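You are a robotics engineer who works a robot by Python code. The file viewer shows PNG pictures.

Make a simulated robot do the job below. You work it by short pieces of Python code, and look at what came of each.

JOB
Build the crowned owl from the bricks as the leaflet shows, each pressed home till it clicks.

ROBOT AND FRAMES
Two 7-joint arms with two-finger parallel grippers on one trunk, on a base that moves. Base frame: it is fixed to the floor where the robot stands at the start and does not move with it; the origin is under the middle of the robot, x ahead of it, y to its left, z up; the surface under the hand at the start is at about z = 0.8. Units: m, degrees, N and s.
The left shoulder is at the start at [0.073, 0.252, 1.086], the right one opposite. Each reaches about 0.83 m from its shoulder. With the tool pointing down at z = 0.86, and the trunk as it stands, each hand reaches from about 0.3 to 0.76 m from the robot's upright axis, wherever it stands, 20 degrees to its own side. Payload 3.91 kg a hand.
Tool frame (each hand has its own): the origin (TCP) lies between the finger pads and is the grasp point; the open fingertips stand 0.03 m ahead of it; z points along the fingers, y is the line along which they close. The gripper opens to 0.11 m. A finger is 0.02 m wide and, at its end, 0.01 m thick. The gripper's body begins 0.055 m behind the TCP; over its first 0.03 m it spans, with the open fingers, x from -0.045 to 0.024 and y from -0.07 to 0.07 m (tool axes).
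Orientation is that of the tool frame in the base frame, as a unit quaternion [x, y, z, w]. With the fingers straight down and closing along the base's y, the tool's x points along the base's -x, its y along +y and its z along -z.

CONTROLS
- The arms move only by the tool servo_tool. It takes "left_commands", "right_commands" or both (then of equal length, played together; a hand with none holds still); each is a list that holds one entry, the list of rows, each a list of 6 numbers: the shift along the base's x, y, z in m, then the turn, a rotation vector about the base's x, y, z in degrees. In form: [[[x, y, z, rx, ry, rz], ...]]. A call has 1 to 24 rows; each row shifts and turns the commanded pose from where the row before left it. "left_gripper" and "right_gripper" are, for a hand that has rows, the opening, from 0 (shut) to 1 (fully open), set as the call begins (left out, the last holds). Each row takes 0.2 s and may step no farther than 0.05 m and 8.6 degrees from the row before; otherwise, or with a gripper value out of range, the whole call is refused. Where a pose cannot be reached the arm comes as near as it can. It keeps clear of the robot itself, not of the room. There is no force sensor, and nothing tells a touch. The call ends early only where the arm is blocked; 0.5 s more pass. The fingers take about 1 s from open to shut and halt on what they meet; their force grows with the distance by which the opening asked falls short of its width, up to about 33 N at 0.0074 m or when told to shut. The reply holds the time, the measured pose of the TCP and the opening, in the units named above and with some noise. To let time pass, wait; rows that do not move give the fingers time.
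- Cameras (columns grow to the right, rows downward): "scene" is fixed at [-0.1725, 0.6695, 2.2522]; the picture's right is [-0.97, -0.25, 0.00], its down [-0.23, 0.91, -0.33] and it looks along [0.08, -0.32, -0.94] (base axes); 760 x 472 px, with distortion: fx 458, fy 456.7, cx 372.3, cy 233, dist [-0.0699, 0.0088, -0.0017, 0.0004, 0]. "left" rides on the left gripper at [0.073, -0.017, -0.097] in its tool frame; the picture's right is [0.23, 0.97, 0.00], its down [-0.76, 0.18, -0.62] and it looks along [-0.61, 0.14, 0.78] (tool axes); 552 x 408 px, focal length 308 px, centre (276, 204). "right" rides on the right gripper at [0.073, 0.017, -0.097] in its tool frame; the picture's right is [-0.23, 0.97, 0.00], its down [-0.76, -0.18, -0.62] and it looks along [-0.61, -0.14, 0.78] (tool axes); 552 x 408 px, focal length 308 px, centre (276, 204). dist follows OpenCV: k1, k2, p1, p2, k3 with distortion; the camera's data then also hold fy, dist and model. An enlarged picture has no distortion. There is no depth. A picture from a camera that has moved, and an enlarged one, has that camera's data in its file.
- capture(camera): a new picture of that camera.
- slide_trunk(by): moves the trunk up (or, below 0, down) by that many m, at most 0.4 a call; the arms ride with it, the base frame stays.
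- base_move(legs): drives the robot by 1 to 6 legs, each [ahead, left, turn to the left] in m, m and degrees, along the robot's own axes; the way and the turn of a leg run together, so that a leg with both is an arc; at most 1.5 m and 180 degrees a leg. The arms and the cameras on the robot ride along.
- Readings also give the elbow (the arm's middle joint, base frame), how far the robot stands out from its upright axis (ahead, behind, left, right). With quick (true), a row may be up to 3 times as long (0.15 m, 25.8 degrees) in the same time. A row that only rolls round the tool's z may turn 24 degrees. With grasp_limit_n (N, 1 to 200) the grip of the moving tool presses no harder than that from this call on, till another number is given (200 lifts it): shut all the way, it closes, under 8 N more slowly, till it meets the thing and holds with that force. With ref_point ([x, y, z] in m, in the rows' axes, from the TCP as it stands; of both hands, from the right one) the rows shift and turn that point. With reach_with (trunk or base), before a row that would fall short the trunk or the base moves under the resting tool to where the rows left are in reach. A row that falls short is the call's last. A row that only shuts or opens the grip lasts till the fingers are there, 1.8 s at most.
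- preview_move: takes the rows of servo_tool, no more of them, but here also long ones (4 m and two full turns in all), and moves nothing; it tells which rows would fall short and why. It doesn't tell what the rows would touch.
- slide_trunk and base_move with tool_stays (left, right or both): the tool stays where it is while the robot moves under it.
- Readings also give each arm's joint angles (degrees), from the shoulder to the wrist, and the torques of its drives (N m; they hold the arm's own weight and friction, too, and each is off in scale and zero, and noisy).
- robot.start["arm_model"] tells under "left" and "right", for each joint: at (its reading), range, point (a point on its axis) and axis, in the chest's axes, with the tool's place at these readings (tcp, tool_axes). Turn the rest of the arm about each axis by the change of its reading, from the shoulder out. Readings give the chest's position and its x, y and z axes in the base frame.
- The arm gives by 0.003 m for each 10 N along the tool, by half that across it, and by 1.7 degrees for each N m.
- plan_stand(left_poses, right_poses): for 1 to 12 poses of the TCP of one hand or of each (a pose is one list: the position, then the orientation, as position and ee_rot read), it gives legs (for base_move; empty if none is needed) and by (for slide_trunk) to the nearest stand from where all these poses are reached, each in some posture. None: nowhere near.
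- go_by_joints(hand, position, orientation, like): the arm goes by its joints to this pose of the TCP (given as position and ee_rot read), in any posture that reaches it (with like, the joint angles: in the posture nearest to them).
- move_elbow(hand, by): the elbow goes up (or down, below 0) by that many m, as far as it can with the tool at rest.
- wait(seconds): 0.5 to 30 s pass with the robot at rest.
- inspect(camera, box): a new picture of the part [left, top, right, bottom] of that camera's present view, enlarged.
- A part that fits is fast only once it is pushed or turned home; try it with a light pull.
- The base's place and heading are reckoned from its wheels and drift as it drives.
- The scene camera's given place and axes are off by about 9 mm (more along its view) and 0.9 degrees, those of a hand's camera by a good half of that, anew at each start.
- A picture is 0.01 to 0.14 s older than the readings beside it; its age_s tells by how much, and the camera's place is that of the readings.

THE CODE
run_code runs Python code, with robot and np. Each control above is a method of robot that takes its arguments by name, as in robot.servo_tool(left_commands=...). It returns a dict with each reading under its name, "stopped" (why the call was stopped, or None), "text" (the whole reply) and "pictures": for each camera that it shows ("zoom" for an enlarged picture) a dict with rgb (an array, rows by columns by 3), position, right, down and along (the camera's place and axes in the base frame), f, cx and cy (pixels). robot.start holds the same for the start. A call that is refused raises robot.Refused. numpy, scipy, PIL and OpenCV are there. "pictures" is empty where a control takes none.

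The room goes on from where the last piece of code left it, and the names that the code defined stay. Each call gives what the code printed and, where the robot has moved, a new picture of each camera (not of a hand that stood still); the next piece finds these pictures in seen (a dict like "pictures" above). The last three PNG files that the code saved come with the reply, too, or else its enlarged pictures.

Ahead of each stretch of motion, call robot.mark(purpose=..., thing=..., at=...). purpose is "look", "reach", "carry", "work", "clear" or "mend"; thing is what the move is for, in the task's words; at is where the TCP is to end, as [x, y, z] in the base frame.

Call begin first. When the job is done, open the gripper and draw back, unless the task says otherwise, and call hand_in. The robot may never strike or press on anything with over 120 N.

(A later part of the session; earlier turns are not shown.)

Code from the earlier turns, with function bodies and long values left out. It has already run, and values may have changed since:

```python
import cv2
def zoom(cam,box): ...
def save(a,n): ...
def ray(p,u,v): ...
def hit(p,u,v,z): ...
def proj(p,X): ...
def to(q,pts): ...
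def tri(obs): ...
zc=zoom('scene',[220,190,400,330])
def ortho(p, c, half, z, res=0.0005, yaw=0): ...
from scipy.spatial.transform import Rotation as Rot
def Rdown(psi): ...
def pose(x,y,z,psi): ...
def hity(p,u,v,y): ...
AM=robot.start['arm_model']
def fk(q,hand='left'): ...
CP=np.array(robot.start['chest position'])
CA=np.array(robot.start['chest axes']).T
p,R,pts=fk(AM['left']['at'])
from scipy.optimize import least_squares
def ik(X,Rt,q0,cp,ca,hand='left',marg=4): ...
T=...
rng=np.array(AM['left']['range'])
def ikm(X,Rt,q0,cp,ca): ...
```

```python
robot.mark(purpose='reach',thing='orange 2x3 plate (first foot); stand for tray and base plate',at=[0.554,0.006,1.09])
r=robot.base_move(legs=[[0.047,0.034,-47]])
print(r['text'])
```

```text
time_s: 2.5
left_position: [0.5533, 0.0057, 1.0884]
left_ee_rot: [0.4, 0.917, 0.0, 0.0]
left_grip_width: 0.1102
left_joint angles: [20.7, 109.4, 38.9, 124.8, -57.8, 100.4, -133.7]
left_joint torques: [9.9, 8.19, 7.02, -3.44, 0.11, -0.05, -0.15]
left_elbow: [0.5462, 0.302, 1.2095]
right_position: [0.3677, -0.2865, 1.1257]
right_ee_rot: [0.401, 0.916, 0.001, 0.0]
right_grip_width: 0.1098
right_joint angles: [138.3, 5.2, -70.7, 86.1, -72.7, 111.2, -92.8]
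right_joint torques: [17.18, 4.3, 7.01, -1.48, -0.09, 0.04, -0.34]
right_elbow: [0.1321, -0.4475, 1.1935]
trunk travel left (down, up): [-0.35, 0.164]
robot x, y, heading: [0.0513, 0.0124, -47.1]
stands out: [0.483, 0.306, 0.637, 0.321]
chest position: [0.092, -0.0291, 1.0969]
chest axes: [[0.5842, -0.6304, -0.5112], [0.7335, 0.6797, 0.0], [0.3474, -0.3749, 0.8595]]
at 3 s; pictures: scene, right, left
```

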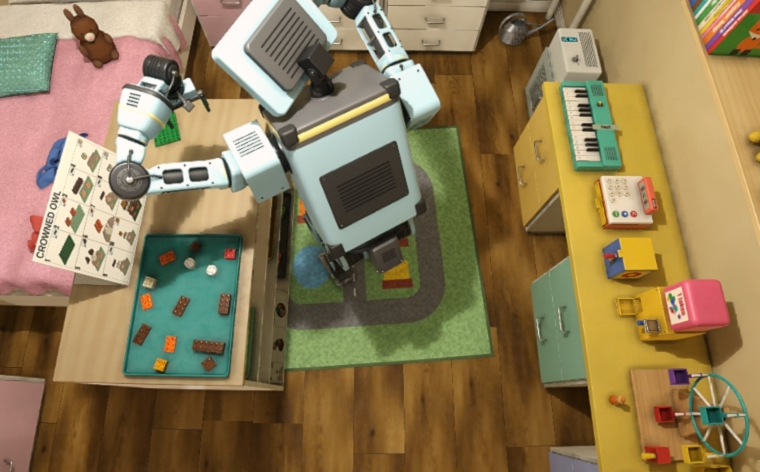

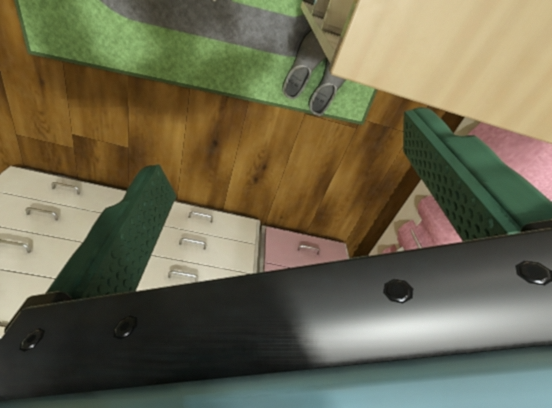

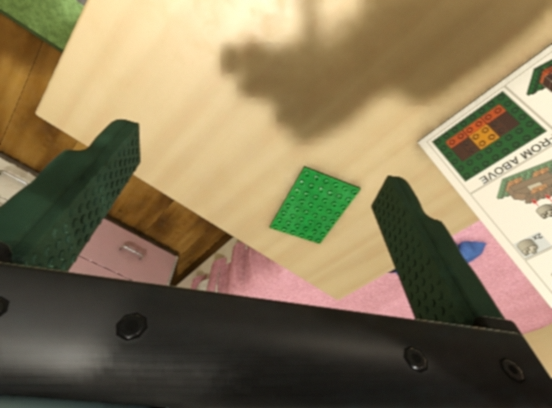

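```python
r=robot.capture(camera='left'); print(r.keys()); print(r['text'])
ps=[robot.capture(camera='left')['pictures']['left'] for _ in range(6)]
print(np.array([np.r_[p['position'],p['along'],p['right']] for p in ps]))
V0=zoom('left',[255,160,375,248]); save(V0['rgb'],'v0.png'); print({k:v for k,v in V0.items() if k!='rgb'})
F1=zoom('left',[75,110,167,178]); F2=zoom('left',[350,165,442,233])
save(np.hstack([F1['rgb'],F2['rgb']]),'f.png')
ST=[zoom('scene',[120,228,246,306]),zoom('scene',[120,300,246,378])]
save(np.vstack([s['rgb'] for s in ST]),'st.png')
```

```text
dict_keys(['stopped', 'text', 'taken', 'pictures'])
taken
[[ 4.9180e-01  4.6300e-02  1.1855e+00  5.1680e-01 -3.4810e-01 -7.8210e-01
   5.5860e-01  8.2940e-01  1.0000e-04]
 [ 4.9180e-01  4.6300e-02  1.1855e+00  5.1680e-01 -3.4810e-01 -7.8210e-01
   5.5860e-01  8.2940e-01  1.0000e-04]
 [ 4.9180e-01  4.6300e-02  1.1855e+00  5.1680e-01 -3.4810e-01 -7.8210e-01
   5.5860e-01  8.2940e-01  1.0000e-04]
 [ 4.9180e-01  4.6300e-02  1.1855e+00  5.1680e-01 -3.4810e-01 -7.8210e-01
   5.5860e-01  8.2940e-01  1.0000e-04]
 [ 4.9180e-01  4.6300e-02  1.1855e+00  5.1680e-01 -3.4810e-01 -7.8210e-01
   5.5860e-01  8.2940e-01  1.0000e-04]
 [ 4.9180e-01  4.6300e-02  1.1855e+00  5.1680e-01 -3.4810e-01 -7.8210e-01
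   5.5860e-01  8.2940e-01  1.0000e-04]]
{'position': array([0.4918, 0.0463, 1.1855]), 'right': array([5.586e-01, 8.294e-01, 1.000e-04]), 'down': array([ 0.6487, -0.437 ,  0.6232]), 'along': array([ 0.5168, -0.3481, -0.7821]), 'f': 1415.3, 'cx': 96.6, 'cy': 204.0, 'age_s': 0.028}
at 3 s; pictures: v0.png, f.png, st.png
```

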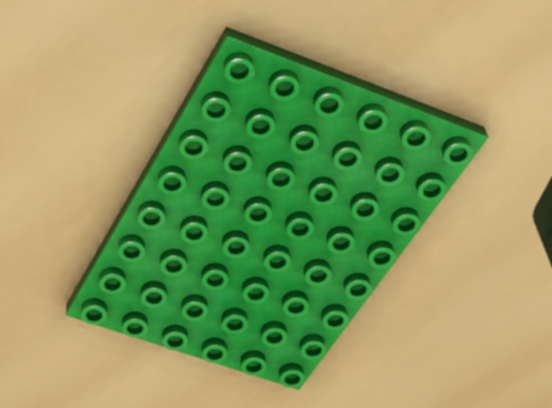

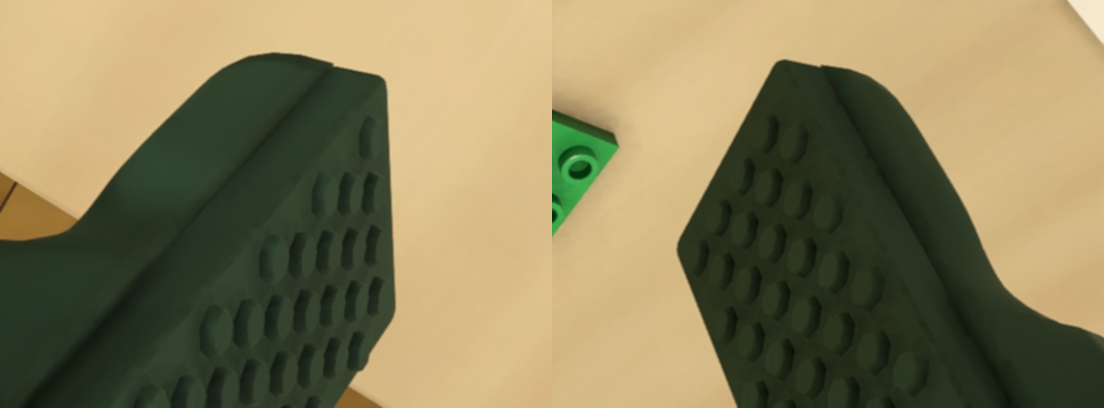

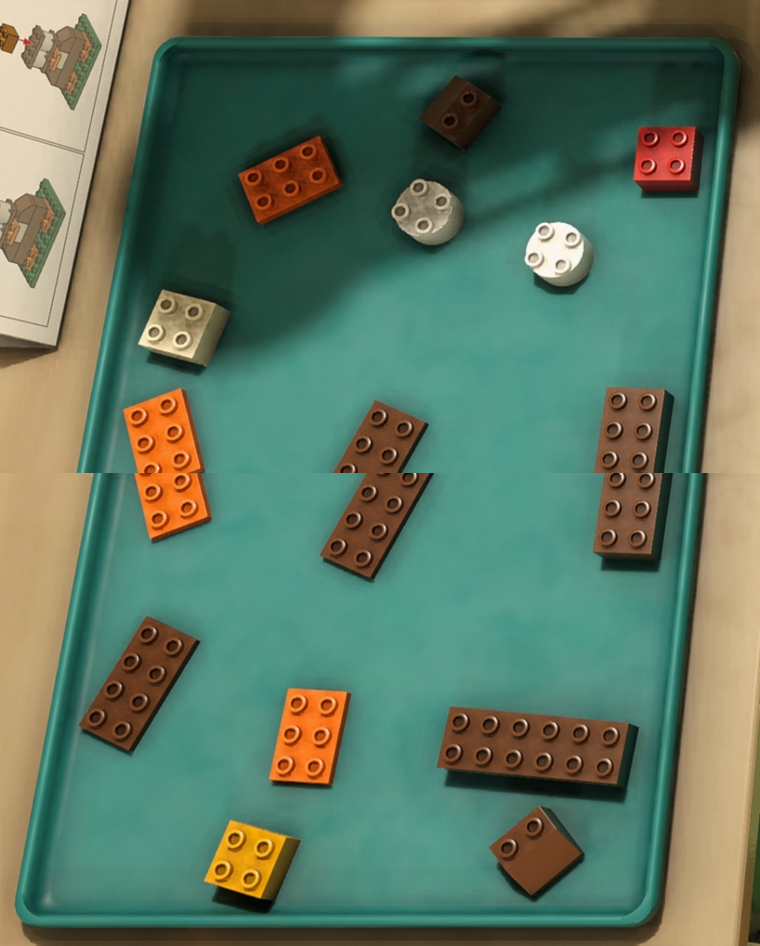

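```python
def camR(p): return np.array([p['right'],p['down'],p['along']]).T
for h in ('left','right'):
    p=robot.start['pictures'][h];Rt=Rot.from_quat(robot.start[h+'_ee_rot']).as_matrix()
    print(h,p['position'],Rt.T@(p['position']-np.array(robot.start[h+'_position'])),(Rt.T@camR(p)).round(4).T)
for h in ('left','right'): print(seen[h]['position'],seen[h]['along'],seen[h]['right'])
print(robot.start['left_position'],robot.start['left_ee_rot'])
def studs(nu,nv): return np.array([[(i-(nu-1)/2)*.016,(j-(nv-1)/2)*.016] for i in range(nu) for j in range(nv)])
obj=np.array([[-.056,-.04,0],[-.056,.04,0],[.056,.04,0],[.056,-.04,0]])
img=np.array([[238,65],[458,149],[292,374],[94,310]],float)
K=np.array([[V0['f'],0,V0['cx']],[0,V0['f'],V0['cy']],[0,0,1]])
ok,rv,tv=cv2.solvePnP(obj,img,K,None,flags=cv2.SOLVEPNP_IPPE)
print(camR(V0)@tv.ravel()+V0['position'],Rot.from_matrix(camR(V0)@cv2.Rodrigues(rv)[0]).as_euler('xyz',degrees=True))
print([hit(V0,*uv,0.812).round(4) for uv in img])
```

```text
left [0.2721 0.344  1.1866] [ 0.07213386 -0.01685577 -0.0965    ] [[ 0.2256  0.9743  0.0015]
 [-0.7607  0.177  -0.6245]
 [-0.6086  0.1397  0.781 ]]
right [0.3589 0.0441 1.2236] [ 0.07299762  0.01659762 -0.0987212 ] [[-0.2266  0.974   0.0022]
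 [-0.7619 -0.1759 -0.6234]
 [-0.6068 -0.143   0.7819]]
[0.4918 0.0463 1.1855] [ 0.5168 -0.3481 -0.7821] [5.586e-01 8.294e-01 1.000e-04]
[ 0.3308 -0.2213  1.2233] [ 0.3095 -0.5412 -0.7819] [0.8688 0.4952 0.0011]
[0.3442, 0.361, 1.0901] [-0.001, 1.0, 0.0, 0.0]
[ 0.77929627 -0.07727741  0.81537068] [  0.08883969  -0.42593535 -57.65497881]
[array([ 0.7172, -0.0522,  0.812 ]), array([ 0.7856, -0.009 ,  0.812 ]), array([ 0.8466, -0.1048,  0.812 ]), array([ 0.7784, -0.1479,  0.812 ])]
at 3 s; pictures: none, as the robot has not moved
```

```python
cmd={'p':np.array([0.5533,0.0057,1.089]),'psi':-47.1}
LOG=[]
def mkrows(wps,vmax=0.045,wmax=8.2,ease=True,n=None,round_=True):
    P=np.array([np.r_[cmd['p'],cmd['psi']]]+[list(w) for w in wps],float)
    if round_ and len(P)>2:
        for _ in range(3):
            Q=[P[0]]
            for i in range(len(P)-1):
                a,b=P[i],P[i+1]
                if i>0: Q.append(.75*a+.25*b)
                if i<len(P)-2: Q.append(.25*a+.75*b)
            Q.append(P[-1]);P=np.array(Q)
    d=np.diff(P,axis=0);ds=np.maximum(np.linalg.norm(d[:,:3],axis=1)/vmax,np.abs(d[:,3])/wmax)
    s=np.r_[0,np.cumsum(ds+1e-9)];S=s[-1]
    def prof(N):
        w=np.ones(N)
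        if ease and N>=4: w[0]=.5;w[-1]=.35;w[-2]=.75
        elif ease and N>=2: w[-1]=.6
        return w
    N=n or 1
    while prof(N).sum()<S-1e-6: N+=1
    t=np.r_[0,np.cumsum(prof(N))];t*=S/t[-1]
    X=np.stack([np.interp(t,s,P[:,k]) for k in range(4)],1);D=np.diff(X,axis=0)
    return [[float(a[0]),float(a[1]),float(a[2]),0.,0.,float(a[3])] for a in D]
def psi_of(q):
    R=Rot.from_quat(q).as_matrix();return np.degrees(np.arctan2(R[1,1],R[0,1]))-90
def play(rows,grip=None,show=True,**kw):
    global last
    for i in range(0,len(rows),24):
        ch=rows[i:i+24];a=dict(left_commands=[ch],**kw)
        if grip is not None and i==0: a['left_gripper']=float(grip)
        r=robot.servo_tool(**a);last=r
        D=np.array(ch).sum(0);cmd['p']=cmd['p']+D[:3];cmd['psi']+=D[5]
        e=np.array(r['left_position'])-cmd['p']
        er=(Rot.from_quat(r['left_ee_rot'])*Rdown(cmd['psi']).inv()).as_rotvec(degrees=True)
        LOG.append((cmd['p'].copy(),cmd['psi'],r))
        if show: print('t',r['time_s'],'cmd',cmd['p'].round(4),round(cmd['psi'],2),'err mm',(e*1000).round(1),'deg',er.round(2),'w',r['left_grip_width'],'stop',r['stopped'])
        if r['stopped']: print(r['text']);raise RuntimeError('stopped')
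    return r
def go(wps,grip=None,vmax=0.045,n=None,**kw): return play(mkrows(wps,vmax=vmax,n=n),grip,**kw)
def prev(wps,**kw):
    rows=mkrows(wps,**kw);print(len(rows),robot.preview_move(left_commands=[rows[:24]])['text'])
prev([(0.56,0.25,1.02,15),(0.585,0.395,0.905,42.5)])
prev([(0.56,0.25,1.02,15),(0.585,0.395,0.905,42.5),(0.585,0.395,0.84,42.5)])
```

```text
13 every row is in reach
15 every row is in reach
at 3 s; pictures: scene
```

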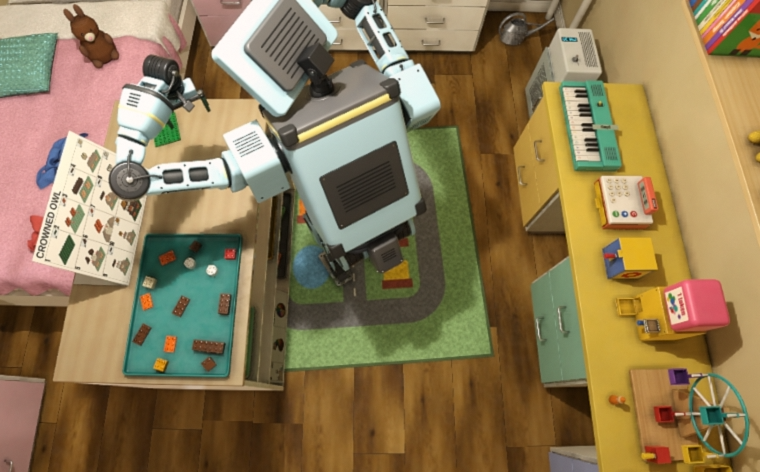

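```python
robot.mark(purpose='reach',thing='orange 2x3 plate (first foot)',at=[0.585,0.392,0.84])
r=go([(0.56,0.25,1.02,15),(0.585,0.392,0.905,42.5)],grip=0.5)
print(r['text'])
print(r['pictures'].keys())
```

```text
t 6.4 cmd [0.585 0.392 0.905] 42.5 err mm [-0.5 -0.2  0. ] deg [-0.21 -0.08  0.06] w 0.0553 stop None
time_s: 6.4
left_position: [0.5845, 0.3918, 0.905]
left_ee_rot: [-0.363, 0.932, -0.002, 0.0]
left_grip_width: 0.0553
left_joint angles: [102.9, 143.6, -87.9, 114.9, -80.2, 76.1, -120.0]
left_joint torques: [-9.77, 4.54, 8.03, -1.21, -0.01, -0.14, -0.19]
left_elbow: [0.2881, 0.4542, 1.1627]
right_position: [0.3677, -0.2865, 1.1259]
right_ee_rot: [0.401, 0.916, 0.001, 0.0]
right_grip_width: 0.1098
right_joint angles: [138.5, 5.2, -70.6, 86.0, -72.7, 111.2, -92.8]
right_joint torques: [16.49, 4.28, 6.92, -0.97, -0.07, -0.01, -0.31]
right_elbow: [0.1321, -0.4475, 1.1935]
left joints allow a turn about the tool's z of: [50.0, -360.0]
trunk travel left (down, up): [-0.35, 0.164]
robot x, y, heading: [0.0513, 0.0124, -47.1]
stands out: [0.483, 0.306, 0.698, 0.321]
chest position: [0.0921, -0.0295, 1.0951]
chest axes: [[0.5838, -0.6302, -0.5119], [0.7336, 0.6796, 0.0], [0.3479, -0.3755, 0.8591]]
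dict_keys([])
at 6 s; pictures: scene, left
```

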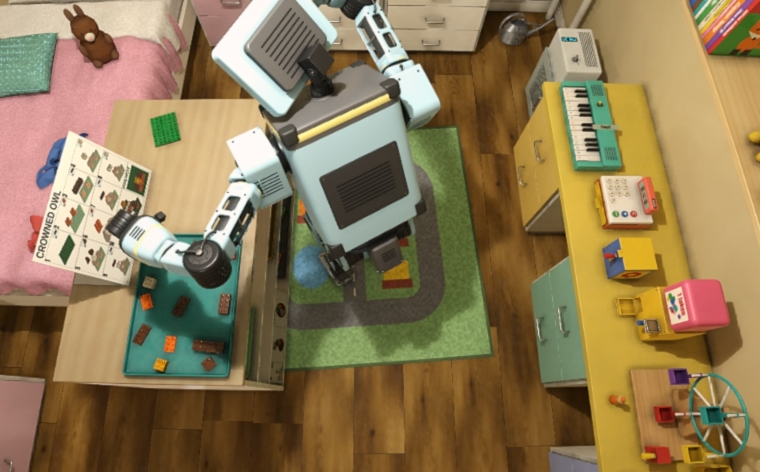

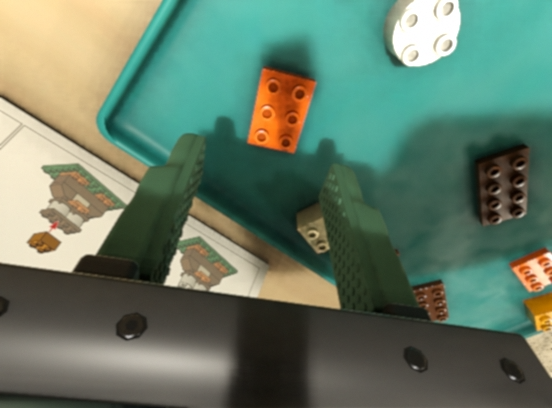

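```python
def snap(box,cam='left'):
    p=zoom(cam,box);p['cmd']=(cmd['p'].copy(),cmd['psi']);p['w']=last['left_grip_width'];p['t']=last['time_s'];return p
V1=snap([215,60,347,158]); save(cv2.resize(V1['rgb'],None,fx=2,fy=2,interpolation=cv2.INTER_CUBIC),'v1.png')
F3=snap([150,120,242,188]); F4=snap([295,150,387,218])
save(np.hstack([F3['rgb'],F4['rgb']]),'f.png')
V1f=robot.capture(camera='left')['pictures']['left']
print({k:v for k,v in V1.items() if k!='rgb'})
Rt=Rdown(cmd['psi']).as_matrix();print(Rt.T@(V1['position']-cmd['p']),(Rt.T@camR(V1)).T)
for F in (F1,F2,F3,F4): print(F['f'],F['cx'],F['cy'])
```

```text
{'position': array([0.5436, 0.3285, 1.0026]), 'right': array([-0.8253,  0.5647, -0.0044]), 'down': array([0.4407, 0.6489, 0.6203]), 'along': array([ 0.3531,  0.5099, -0.7844]), 'f': 1280.9, 'cx': 255.2, 'cy': 599.5, 'age_s': 0.04, 'cmd': (array([0.585, 0.392, 0.905]), np.float64(42.50000000000001)), 'w': 0.0553, 't': 6.4}
[ 0.07342326 -0.01884768 -0.0976    ] [[ 0.2269692   0.97390511  0.0044    ]
 [-0.76330861  0.18068666 -0.6203    ]
 [-0.60481607  0.13738681  0.7844    ]]
1846.1 1206.0 564.0
1846.1 -444.0 234.0
1846.1 756.0 504.0
1846.1 -114.0 324.0
at 6 s; pictures: v1.png, f.png
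```

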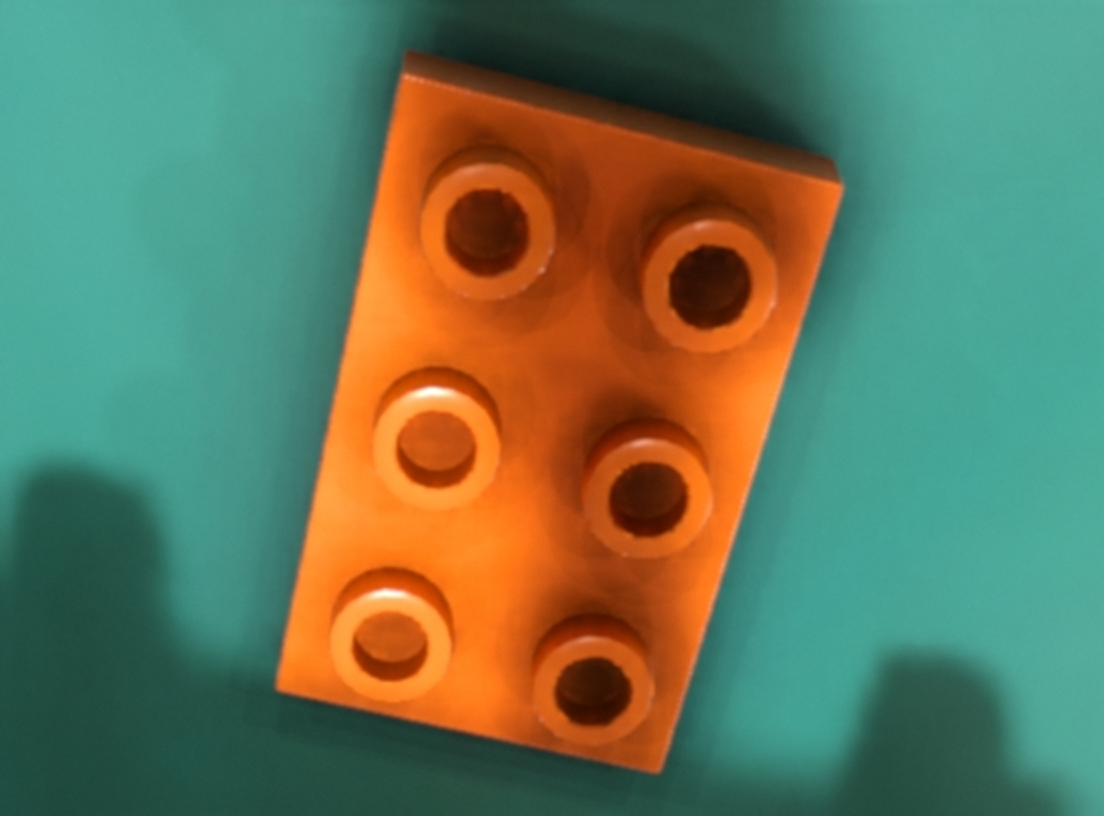

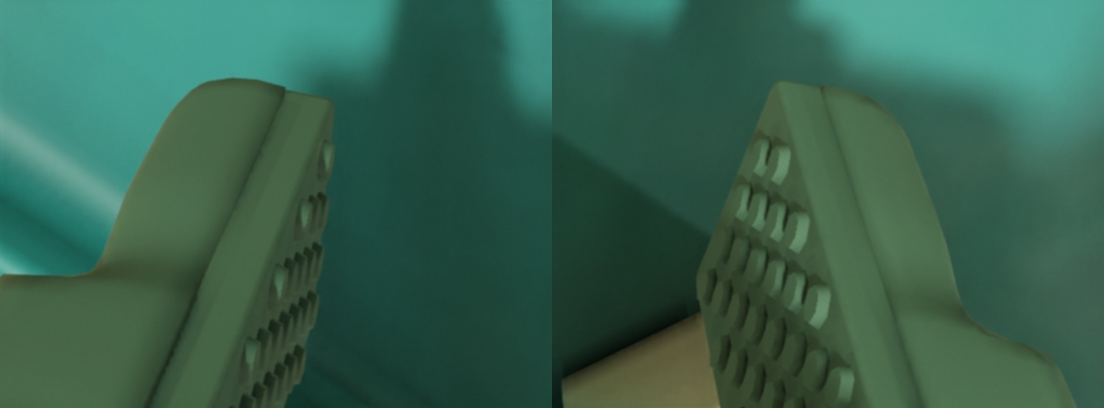

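```python
from scipy.ndimage import map_coordinates, gaussian_filter
DIM=dict(ri=.0029,ro=.0047,hs=.0036,cl=.0001,tp=.0064,tb=.0192)
def Kof(p): return np.array([[p['f'],0,p['cx']-.5],[0,p['f'],p['cy']-.5],[0,0,1]])
def pc(p,X): return X[:,:2]/X[:,2:3]*p['f']+np.array([p['cx']-.5,p['cy']-.5])
# model frame: origin at centre of the top face (stud foot), z up
def model(nu,nv,th,D=None,st=None,box=True,outer=True,bottom=True,nc=20):
    D=D or DIM;P=[];Tn=[];kind=[]
    a=np.arange(nc)*2*np.pi/nc
    for c in (studs(nu,nv) if st is None else st):
        for k,r in ((0,D['ri']),(1,D['ro'])):
            if k==1 and not outer: continue
            P.append(np.c_[c[0]+r*np.cos(a),c[1]+r*np.sin(a),np.full(nc,D['hs'])]);Tn.append(np.c_[-np.sin(a),np.cos(a),0*a]);kind+= [k]*nc
    if box:
        hx,hy=nu*.008-D['cl'],nv*.008-D['cl'];C=np.array([[-hx,-hy],[hx,-hy],[hx,hy],[-hx,hy]])
        for i in range(4):
            A,Bq=C[i],C[(i+1)%4];n=(nu if i%2==0 else nv)*10;t=((np.arange(n)+.5)/n)[:,None]
            for k,z in ((2+i,0),(6+i,-th)):
                if k>=6 and not bottom: continue
                P.append(np.c_[A+(Bq-A)*t,np.full(n,z)]);Tn.append(np.tile(np.r_[(Bq-A)/np.linalg.norm(Bq-A),0],(n,1)));kind+=[k]*n
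    return np.vstack(P),np.vstack(Tn),np.array(kind)
NRM={6:[0,-1,0],7:[1,0,0],8:[0,1,0],9:[-1,0,0]}
def prep(p):
    if 'g' not in p:
        im=np.sqrt(p['rgb'].astype(float)+4)*16
        p['g']=[gaussian_filter(im[...,k],0.8) for k in range(3)]
    return p['g']
def search(p,uv,nr,rad,step=.25):
    g=prep(p);s=np.arange(-rad,rad+1e-6,step)
    S=uv[:,None,:]+nr[:,None,:]*s[None,:,None];tn=np.c_[-nr[:,1],nr[:,0]]
    G=0
    for ch in g:
        d=0
        for o in (-1.2,0,1.2):
            Q=S+o*tn[:,None,:]
            a=Q+.75*nr[:,None,:];b=Q-.75*nr[:,None,:]
            d=d+map_coordinates(ch,[a[...,1],a[...,0]],order=1,mode='nearest')-map_coordinates(ch,[b[...,1],b[...,0]],order=1,mode='nearest')
        G=G+(d/3)**2
    G=np.sqrt(G)
    lm=np.zeros_like(G,bool);lm[:,1:-1]=(G[:,1:-1]>=G[:,:-2])&(G[:,1:-1]>=G[:,2:])
    Gw=G*lm*np.exp(-.5*(s/(rad*.8))**2)[None]
    i=Gw.argmax(1);st=G[np.arange(len(i)),i]*(Gw.max(1)>0)
    return s[i],st
def measure(p,M,R,t,rad,mask=None):
    P,Tn,kind=M;X=P@R.T+t;uv=pc(p,X);d=pc(p,X+1e-4*Tn@R.T)-uv;d/=np.linalg.norm(d,axis=1)[:,None];nr=np.c_[-d[:,1],d[:,0]]
    H,W=p['rgb'].shape[:2];ok=(uv[:,0]>3)&(uv[:,0]<W-4)&(uv[:,1]>3)&(uv[:,1]<H-4)
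    for k,n in NRM.items():
        m=kind==k
        if m.any(): ok[m]&=((X[m]/np.linalg.norm(X[m],axis=1)[:,None])@(R@np.array(n,float)))<-.15
    if mask is not None: ok&=mask(uv,P,kind)
    s,st=search(p,uv,nr,rad)
    ok&=st>2.0
    return uv+nr*s[:,None],nr,ok,np.minimum(st/10,1)**.5
def fit(p,M,R,t,rads=(8,5,3,2,2),mask=None,up=None,upw=0):
    for rad in rads:
        q,nr,ok,w=measure(p,M,R,t,rad,mask);P=M[0][ok]
        def f(x):
            Rn=Rot.from_rotvec(x[:3]).as_matrix()@R
            r=((pc(p,P@Rn.T+t+x[3:]*.1)-q[ok])*nr[ok]).sum(1)*w[ok]
            if up is not None: r=np.r_[r,np.tile((Rn[:,2]-up)*upw,30)]
            return r
        s=least_squares(f,np.zeros(6),loss='cauchy',f_scale=max(.5,rad/5));R=Rot.from_rotvec(s.x[:3]).as_matrix()@R;t=t+s.x[3:]*.1
    res=s.fun[:ok.sum()]
    return R,t,dict(n=int(ok.sum()),of=len(ok),med=round(float(np.median(np.abs(res))),2))
def over(p,items,name,sc=2):
    im=cv2.resize(p['rgb'],None,fx=sc,fy=sc,interpolation=cv2.INTER_CUBIC)
    for (M,R,t),col in zip(items,[(0,0,255),(255,0,255),(255,255,0),(0,255,255),(255,255,255),(255,0,0)]*3):
        for u,v in (pc(p,M[0]@R.T+t)+.5)*sc-.5:
            if abs(u)<5000 and abs(v)<5000: cv2.circle(im,(int(round(u*16)),int(round(v*16))),18,col,-1,cv2.LINE_AA,4)
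    if name: save(im,name)
    return im
def pnp(p,obj,img):
    ok,rv,tv=cv2.solvePnP(np.array(obj,float),np.array(img,float),Kof(p),None,flags=cv2.SOLVEPNP_SQPNP);return cv2.Rodrigues(rv)[0],tv.ravel()
# plate: model x = long axis (3), y = short
h=DIM['hs']
R,t=pnp(V1,[[-.016,-.008,h],[-.016,.008,h],[.016,-.008,h],[.016,.008,h],[-.024,-.016,0],[.024,.016,0],[-.024,.016,0],[.024,-.016,0]],np.array([[486,232],[708,286],[390,642],[592,691],[403,76],[660,772],[843,187],[277,689]])/2)
M23=model(3,2,DIM['tp'])
R,t,info=fit(V1,M23,R,t);print(info,camR(V1)@t+V1['position'],Rot.from_matrix(camR(V1)@R).as_euler('xyz',degrees=True))
def fitdims(p,nu,nv,R,t,keys,thk='tp',mask=None,**kw):
    D=dict(DIM)
    for rad in (4,3,2,2):
        M=model(nu,nv,D[thk],D,**kw);q,nr,ok,w=measure(p,M,R,t,rad,mask)
        def f(x):
            E=dict(D)
            for k,v in zip(keys,x[6:]): E[k]=D[k]+v*.01
            P=model(nu,nv,E[thk],E,**kw)[0][ok];Rn=Rot.from_rotvec(x[:3]).as_matrix()@R
            return ((pc(p,P@Rn.T+t+x[3:6]*.1)-q[ok])*nr[ok]).sum(1)*w[ok]
        s=least_squares(f,np.zeros(6+len(keys)),loss='cauchy',f_scale=.5)
        R=Rot.from_rotvec(s.x[:3]).as_matrix()@R;t=t+s.x[3:6]*.1
        for k,v in zip(keys,s.x[6:]): D[k]+=v*.01
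    return R,t,D,np.median(np.abs(s.fun))
R,t,D,m=fitdims(V1,3,2,R,t,['ri','ro','hs','cl','tp']);print({k:round(v*1000,2) for k,v in D.items()},m,camR(V1)@t+V1['position'],Rot.from_matrix(camR(V1)@R).as_euler('xyz',degrees=True))
over(V1,[(model(3,2,D['tp'],D),R,t)],'v1.png')
R1,t1=R,t
R,t=pnp(V0,obj+[0,0,h],img);M86=model(8,6,DIM['tp'])
R,t,info=fit(V0,M86,R,t,rads=(3,2,2));print(info)
R,t,D0,m=fitdims(V0,8,6,R,t,['ri','ro','hs','cl','tp']);print({k:round(v*1000,2) for k,v in D0.items()},m,camR(V0)@t+V0['position'],Rot.from_matrix(camR(V0)@R).as_euler('xyz',degrees=True))
over(V0,[(model(8,6,D0['tp'],D0),R,t)],'v0.png');R0b,t0b=R,t
```

```text
{'n': 360, 'of': 440, 'med': 0.26} [0.58457477 0.39110363 0.81884186] [-0.60476117 -0.11786072 41.88512465]
{'ri': np.float64(2.92), 'ro': np.float64(4.66), 'hs': np.float64(3.9), 'cl': np.float64(0.13), 'tp': np.float64(5.96), 'tb': 19.2} 0.2467132933064797 [0.58450419 0.3910315  0.81881789] [-2.92783847e-01 -1.05354433e-02  4.19439130e+01]
{'n': 1908, 'of': 2480, 'med': 0.72}
{'ri': np.float64(2.73), 'ro': np.float64(5.01), 'hs': np.float64(3.44), 'cl': np.float64(-1.05), 'tp': np.float64(4.22), 'tb': 19.2} 0.45862266664523377 [ 0.78090249 -0.07810366  0.80979289] [ -0.20283599  -0.84913065 -57.96617801]
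at 6 s; pictures: v1.png, v0.png
```

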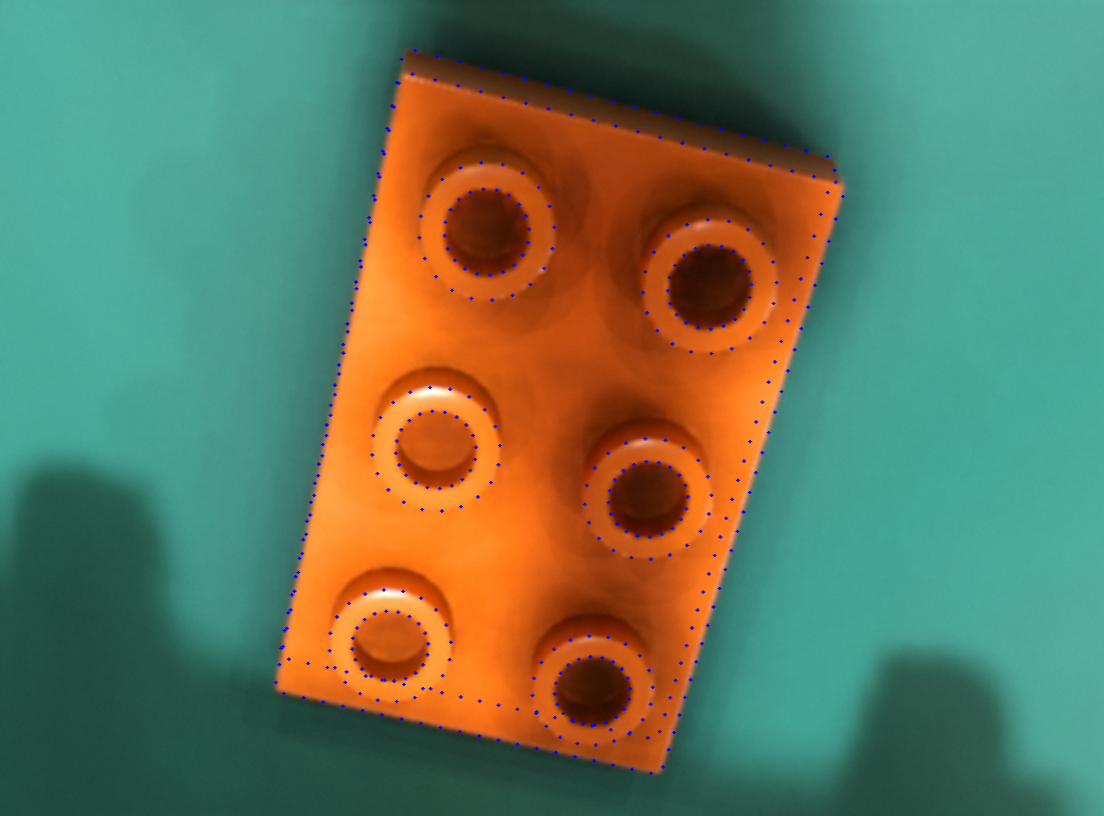

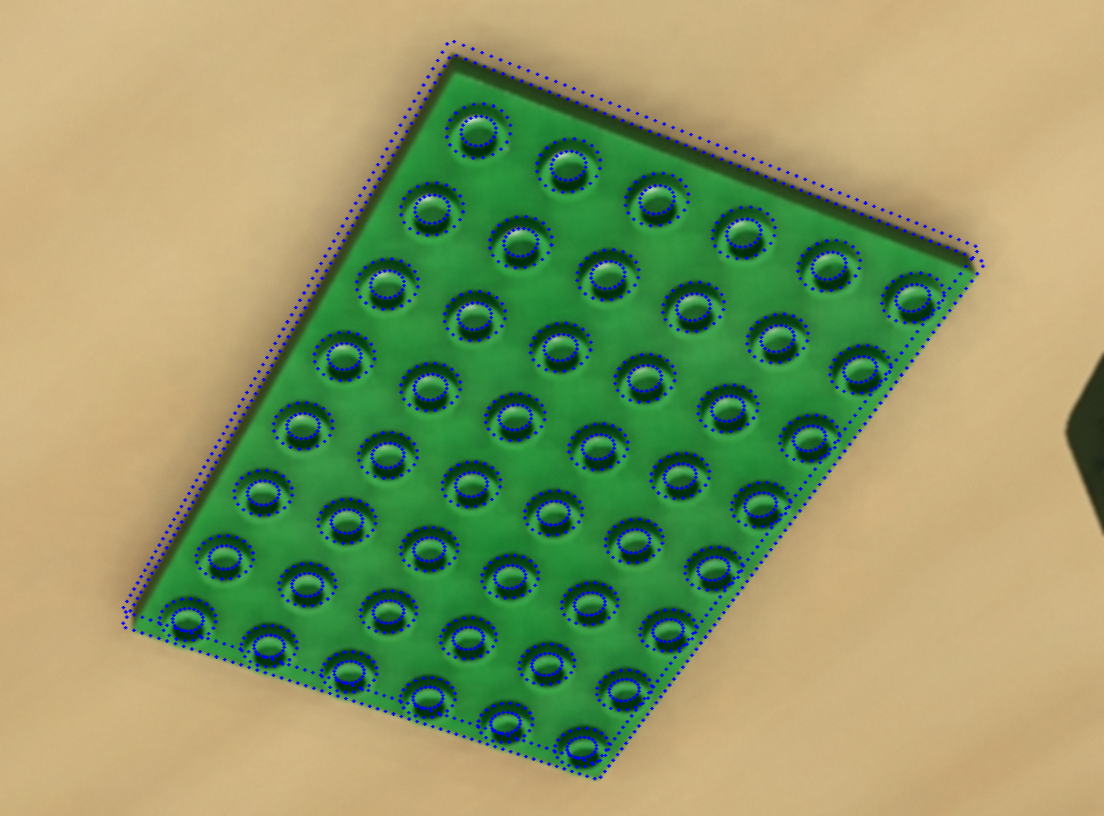

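```python
DIM.update(ri=.00292,ro=.00466,hs=.0039,cl=.00012,tp=.0062);h=DIM['hs']
R,t=pnp(V0,np.vstack([obj+[0,0,h],[[-.064,-.048,0],[-.064,.048,0],[.064,.048,0],[.064,-.048,0]]]),np.array([[477,138],[916,304],[583,753],[187,626],[454,72],[974,272],[600,779],[135,630]])/2-.25)
M86=model(8,6,DIM['tp'],bottom=False)
R,t,info=fit(V0,M86,R,t,rads=(2,1.5,1.5));print(info)
R,t,D0,m=fitdims(V0,8,6,R,t,['ri','ro','hs','cl'],bottom=False);print({k:round(v*1000,2) for k,v in D0.items()},m,camR(V0)@t+V0['position'],Rot.from_matrix(camR(V0)@R).as_euler('xyz',degrees=True))
over(V0,[(model(8,6,D0['tp'],D0),R,t)],'v0.png');R0b,t0b=R,t
def crop(p,c,hw=45,sc=6):
    x,y=c;im=cv2.copyMakeBorder(p['rgb'],hw,hw,hw,hw,cv2.BORDER_CONSTANT)[y:y+2*hw,x:x+2*hw]
    im=cv2.resize((255*(im/255.)**.6).astype(np.uint8),None,fx=sc,fy=sc,interpolation=cv2.INTER_CUBIC)
    cv2.drawMarker(im,(hw*sc,hw*sc),(255,0,0),cv2.MARKER_CROSS,14,1);return im
cs=[(F1,(385,78)),(F1,(395,308)),(F2,(227,62)),(F2,(126,248)),(F3,(333,99)),(F3,(322,280)),(F4,(224,84)),(F4,(144,278))]
ims=[crop(p,c,30,5) for p,c in cs]
save(np.vstack([np.hstack(ims[:4]),np.hstack(ims[4:])]),'f.png')
```

```text
{'n': 2148, 'of': 2200, 'med': 0.29}
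{'ri': np.float64(2.73), 'ro': np.float64(4.63), 'hs': np.float64(4.43), 'cl': np.float64(0.27), 'tp': 6.2, 'tb': 19.2} 0.244980153038308 [ 0.78063065 -0.07798934  0.81207241] [-1.36969104e-02 -5.12933568e-01 -5.77902068e+01]
at 6 s; pictures: v0.png, f.png
```

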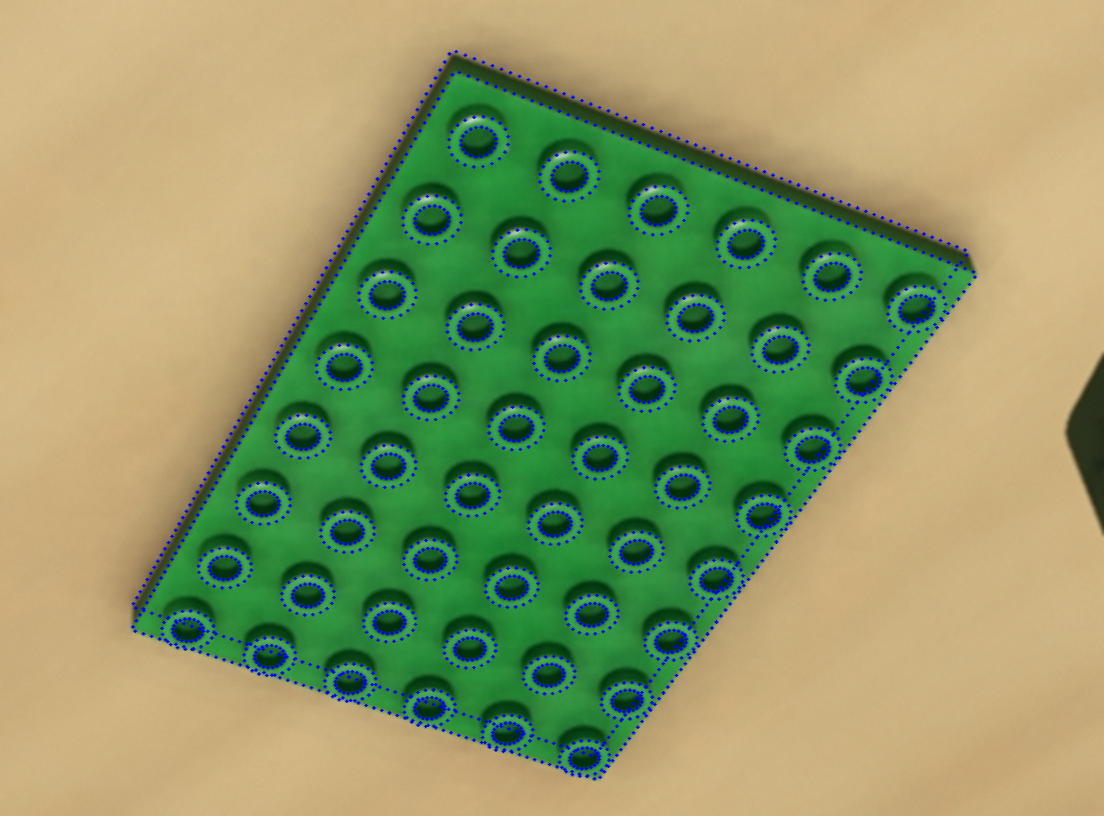

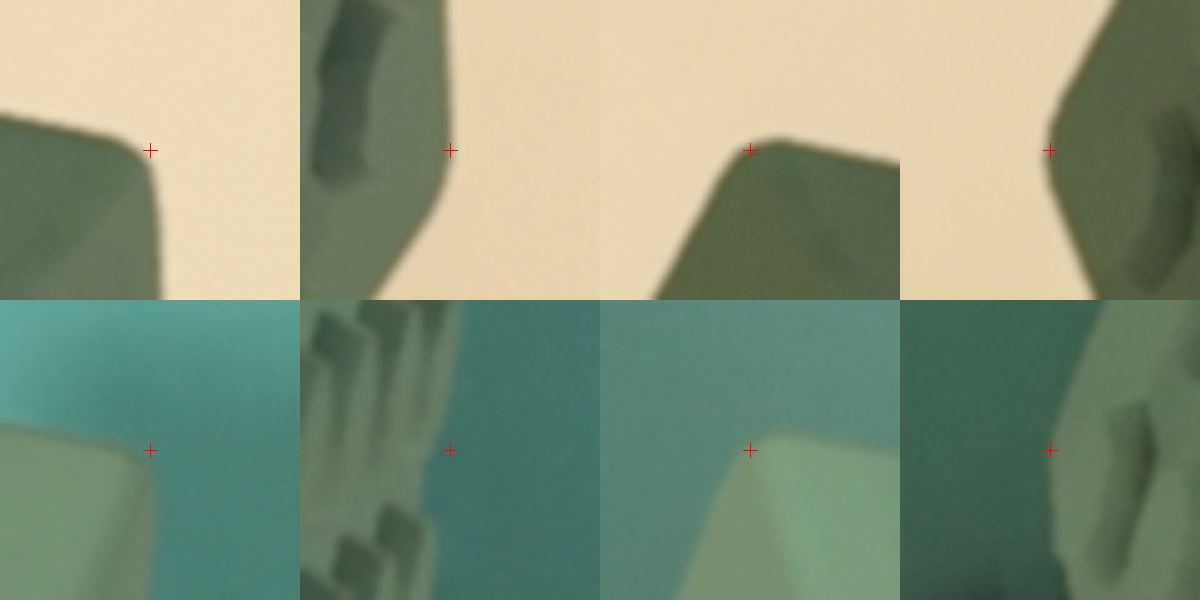

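```python
cams=[(robot.start['pictures']['left'],0.0),(V0,-47.1),(V1,42.5)]
Rn=Rot.from_matrix([Rdown(ps).as_matrix().T@camR(p) for p,ps in cams]).mean();print(Rn.as_matrix().T.round(4))
print([ (Rot.from_matrix(Rdown(ps).as_matrix().T@camR(p))*Rn.inv()).as_rotvec(degrees=True).round(2) for p,ps in cams])
FO=[(F1,385.8,76.8,1,-1,.1102),(F1,395.4,315.6,-1,-1,.1102),(F2,227.2,58.3,1,1,.1102),(F2,122.5,247.6,-1,1,.1102),(F3,334.8,99.4,1,-1,.0553),(F4,225.3,78.5,1,1,.0553),(F4,143.4,277,-1,1,.0553)]
def ff(x,wr=1):
    Rm=(Rot.from_rotvec(x[3:6],degrees=True)*Rn).as_matrix();tm=np.array([.073,-.017,-.097])+x[:3]/1000;r=[]
    for p,u,v,sx,sy,w in FO:
        X=np.array([[sx*(.01+x[7]/1000),sy*(w/2+x[6]/1000),.03]]);r+=list((pc(p,(X-tm)@Rm)[0]-[u-.5,v-.5])/(1.5 if sx>0 else 4))
    return np.r_[r,x[3:6]/.5*wr,x[:3]/5,x[7]/1]
s=least_squares(ff,np.zeros(8));print(s.x.round(2),s.fun.round(1));print(np.sqrt(np.diag(np.linalg.inv(s.jac.T@s.jac))).round(2))
MR=(Rot.from_rotvec(s.x[3:6],degrees=True)*Rn).as_matrix();MT=np.array([.073,-.017,-.097])+s.x[:3]/1000
def world(p,R,t):
    Rt=Rdown(p['cmd'][1]).as_matrix();X=p['cmd'][0]+Rt@(MT+MR@t);return X,Rot.from_matrix(Rt@MR@R).as_euler('xyz',degrees=True)
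V0['cmd']=(np.array([0.5533,0.0057,1.089]),-47.1)
print(world(V1,R1,t1),world(V0,R0b,t0b))
```

```text
[[ 0.2272  0.9738  0.0019]
 [-0.7618  0.179  -0.6226]
 [-0.6067  0.14    0.7825]]
[array([-0.06, -0.13, -0.01]), array([-0.12, -0.01, -0.  ]), array([0.18, 0.14, 0.02])]
[ 1.61  3.54  5.63 -0.27  0.06 -0.17  1.08 -0.21] [ 0.2 -0.2  0.2 -0.2  0.1 -0.2  0.2  0.  -0.2  0.2 -0.2  0.1  0.2  0.4
 -0.5  0.1 -0.3  0.3  0.7  1.1 -0.2]
[1.05 0.74 0.72 0.25 0.46 0.14 0.17 0.13]
(array([0.5789807 , 0.39556605, 0.81283473]), array([ 0.15856284, -0.0785251 , 42.13210717])) (array([ 0.78227979, -0.07119527,  0.80689981]), array([  0.12313079,  -0.41112534, -57.62203722]))
at 6 s; pictures: none, as the robot has not moved
```

```python
def tocam(p,X,Rw):
    Rt=Rdown(p['cmd'][1]).as_matrix();return MR.T@Rt.T@Rw, MR.T@(Rt.T@(np.array(X)-p['cmd'][0])-MT)
def Rz(a): return Rot.from_euler('z',a,degrees=True).as_matrix()
def boxfor(X,yaw,hx,hy,hz=(0.005,-0.007),pad=8):
    p={'cmd':(cmd['p'],cmd['psi']),'f':307.7,'cx':276,'cy':204};R,t=tocam(p,X,Rz(yaw))
    C=np.array([[a*hx,b*hy,c] for a in(-1,1) for b in(-1,1) for c in hz]);uv=pc(p,C@R.T+t)
    lo=uv.min(0)-pad;hi=uv.max(0)+pad
    return [int(max(0,lo[0])),int(max(0,lo[1])),int(min(552,hi[0])),int(min(408,hi[1]))]
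def fmask(p,w=None):
    # pixels hidden by fingers and the gripper body
    w=p['w'] if w is None else w;H,W=p['rgb'].shape[:2];m=np.zeros((H,W),np.uint8)
    for s in(-1,1):
        for (z0,z1,th) in ((.0305,.008,.0115),(.012,-.05,.019)):
            C=np.array([[a*.0108,s*(w/2+b),c] for a in(-1,1) for b in(-.0005,th) for c in(z0,z1)])
            uv=pc(p,(C-MT)@MR);cv2.fillConvexPoly(m,cv2.convexHull(np.round(uv).astype(np.int32)),1)
    base=np.array([[-200,238],[752,358],[752,600],[-200,600]],float)
    uv=(base-[276,204])/307.7*p['f']+[p['cx'],p['cy']];cv2.fillConvexPoly(m,np.round(uv).astype(np.int32),1)
    return m
def mk(m): 
    H,W=m.shape
    return lambda uv,P,kind: m[np.clip(uv[:,1].round().astype(int),0,H-1),np.clip(uv[:,0].round().astype(int),0,W-1)]==0
X1,e1=world(V1,R1,t1)
r=go([(X1[0],X1[1],0.87,42.1),(X1[0],X1[1],0.8405,42.1)],vmax=0.025)
V2=snap(boxfor(X1,42.1,.024,.03))
M23=model(3,2,DIM['tp'])
R,t=tocam(V2,X1,Rz(42.1))
R2,t2,info=fit(V2,M23,R,t,mask=mk(fmask(V2)));print(info,world(V2,R2,t2),'in tool',MT+MR@t2)
over(V2,[(M23,R2,t2)],'v1.png')
```

```text
t 7.7 cmd [0.579  0.3956 0.8405] 42.1 err mm [ 0.2 -1.   1.1] deg [-0.15  0.07 -0.26] w 0.0553 stop None
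{'n': 353, 'of': 440, 'med': 0.25} (array([0.57878698, 0.39610806, 0.81255768]), array([ 0.10658016, -0.68679058, 42.27258897])) in tool [-0.00021964  0.00053203  0.02794232]
at 8 s; pictures: scene, left, v1.png
```

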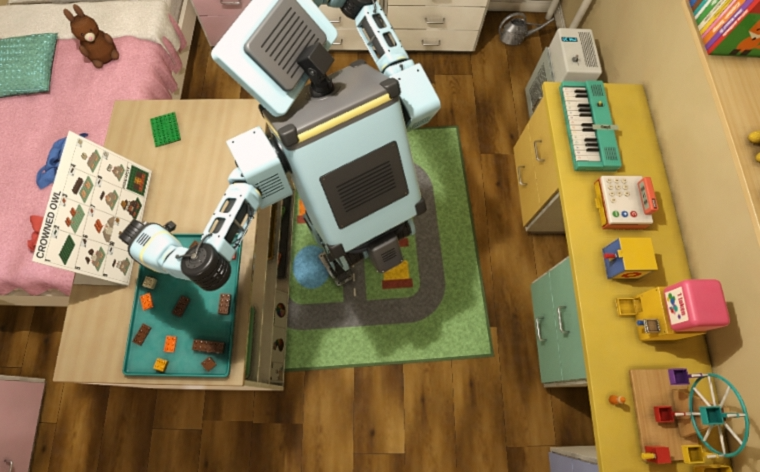

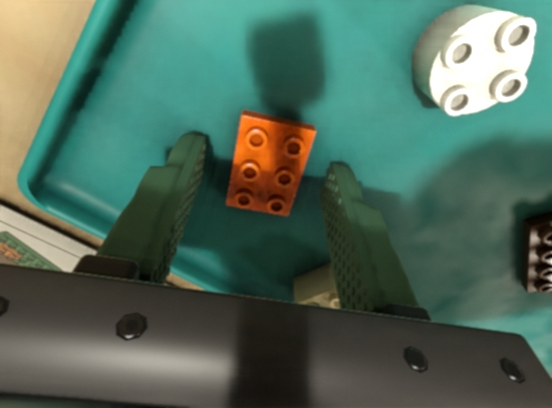

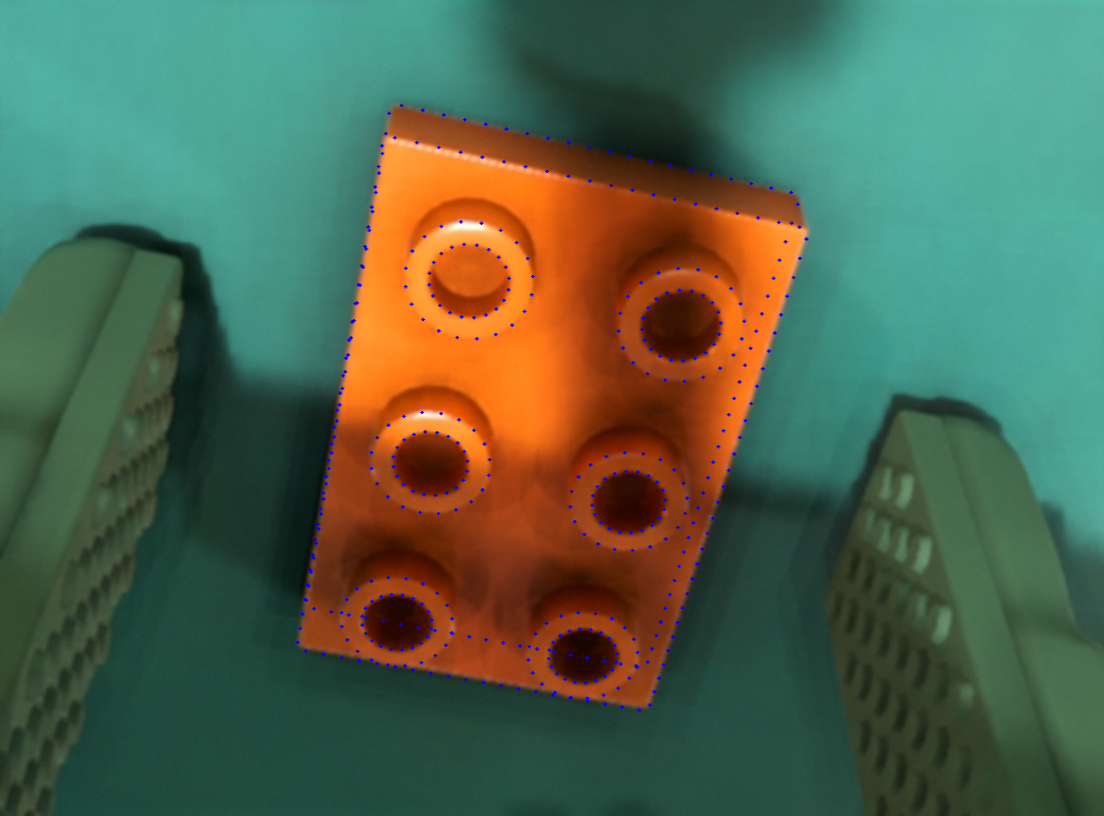

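```python
R,t,D2,m=fitdims(V2,3,2,R2,t2,['ri','ro','hs','cl','tp'],mask=mk(fmask(V2)));print({k:round(v*1000,2) for k,v in D2.items()},m,world(V2,R,t))
X2,e2=world(V2,R2,t2)
go([(X2[0],X2[1],0.8387,42.1)])
r=play([[0,0,0,0,0,0]],grip=0.0)
V3=snap(boxfor(X2,42.1,.024,.024))
R,t=tocam(V3,X2,Rz(42.1))
R3,t3,info=fit(V3,M23,R,t,mask=mk(fmask(V3)));print(info,world(V3,R3,t3),'in tool',MT+MR@t3)
over(V3,[(M23,R3,t3)],'v1.png')
```

```text
{'ri': np.float64(2.89), 'ro': np.float64(4.68), 'hs': np.float64(4.02), 'cl': np.float64(0.16), 'tp': np.float64(5.83), 'tb': 19.2} 0.25344026126205565 (array([0.57866056, 0.39597495, 0.81271532]), array([ 0.16795713, -0.45808636, 42.33097155]))
t 8.1 cmd [0.5788 0.3961 0.8387] 42.1 err mm [-0.3 -0.6  1.9] deg [-0.15  0.07 -0.16] w 0.0553 stop None
t 8.9 cmd [0.5788 0.3961 0.8387] 42.1 err mm [-0.2 -0.6  1.9] deg [-0.11 -0.04 -0.16] w 0.0306 stop None
{'n': 315, 'of': 440, 'med': 0.25} (array([0.57881212, 0.39601297, 0.81174306]), array([ 0.20854651, -0.76826188, 42.28672285])) in tool [ 4.50962111e-05 -8.74023437e-05  2.69569416e-02]
at 9 s; pictures: scene, left, v1.png
```

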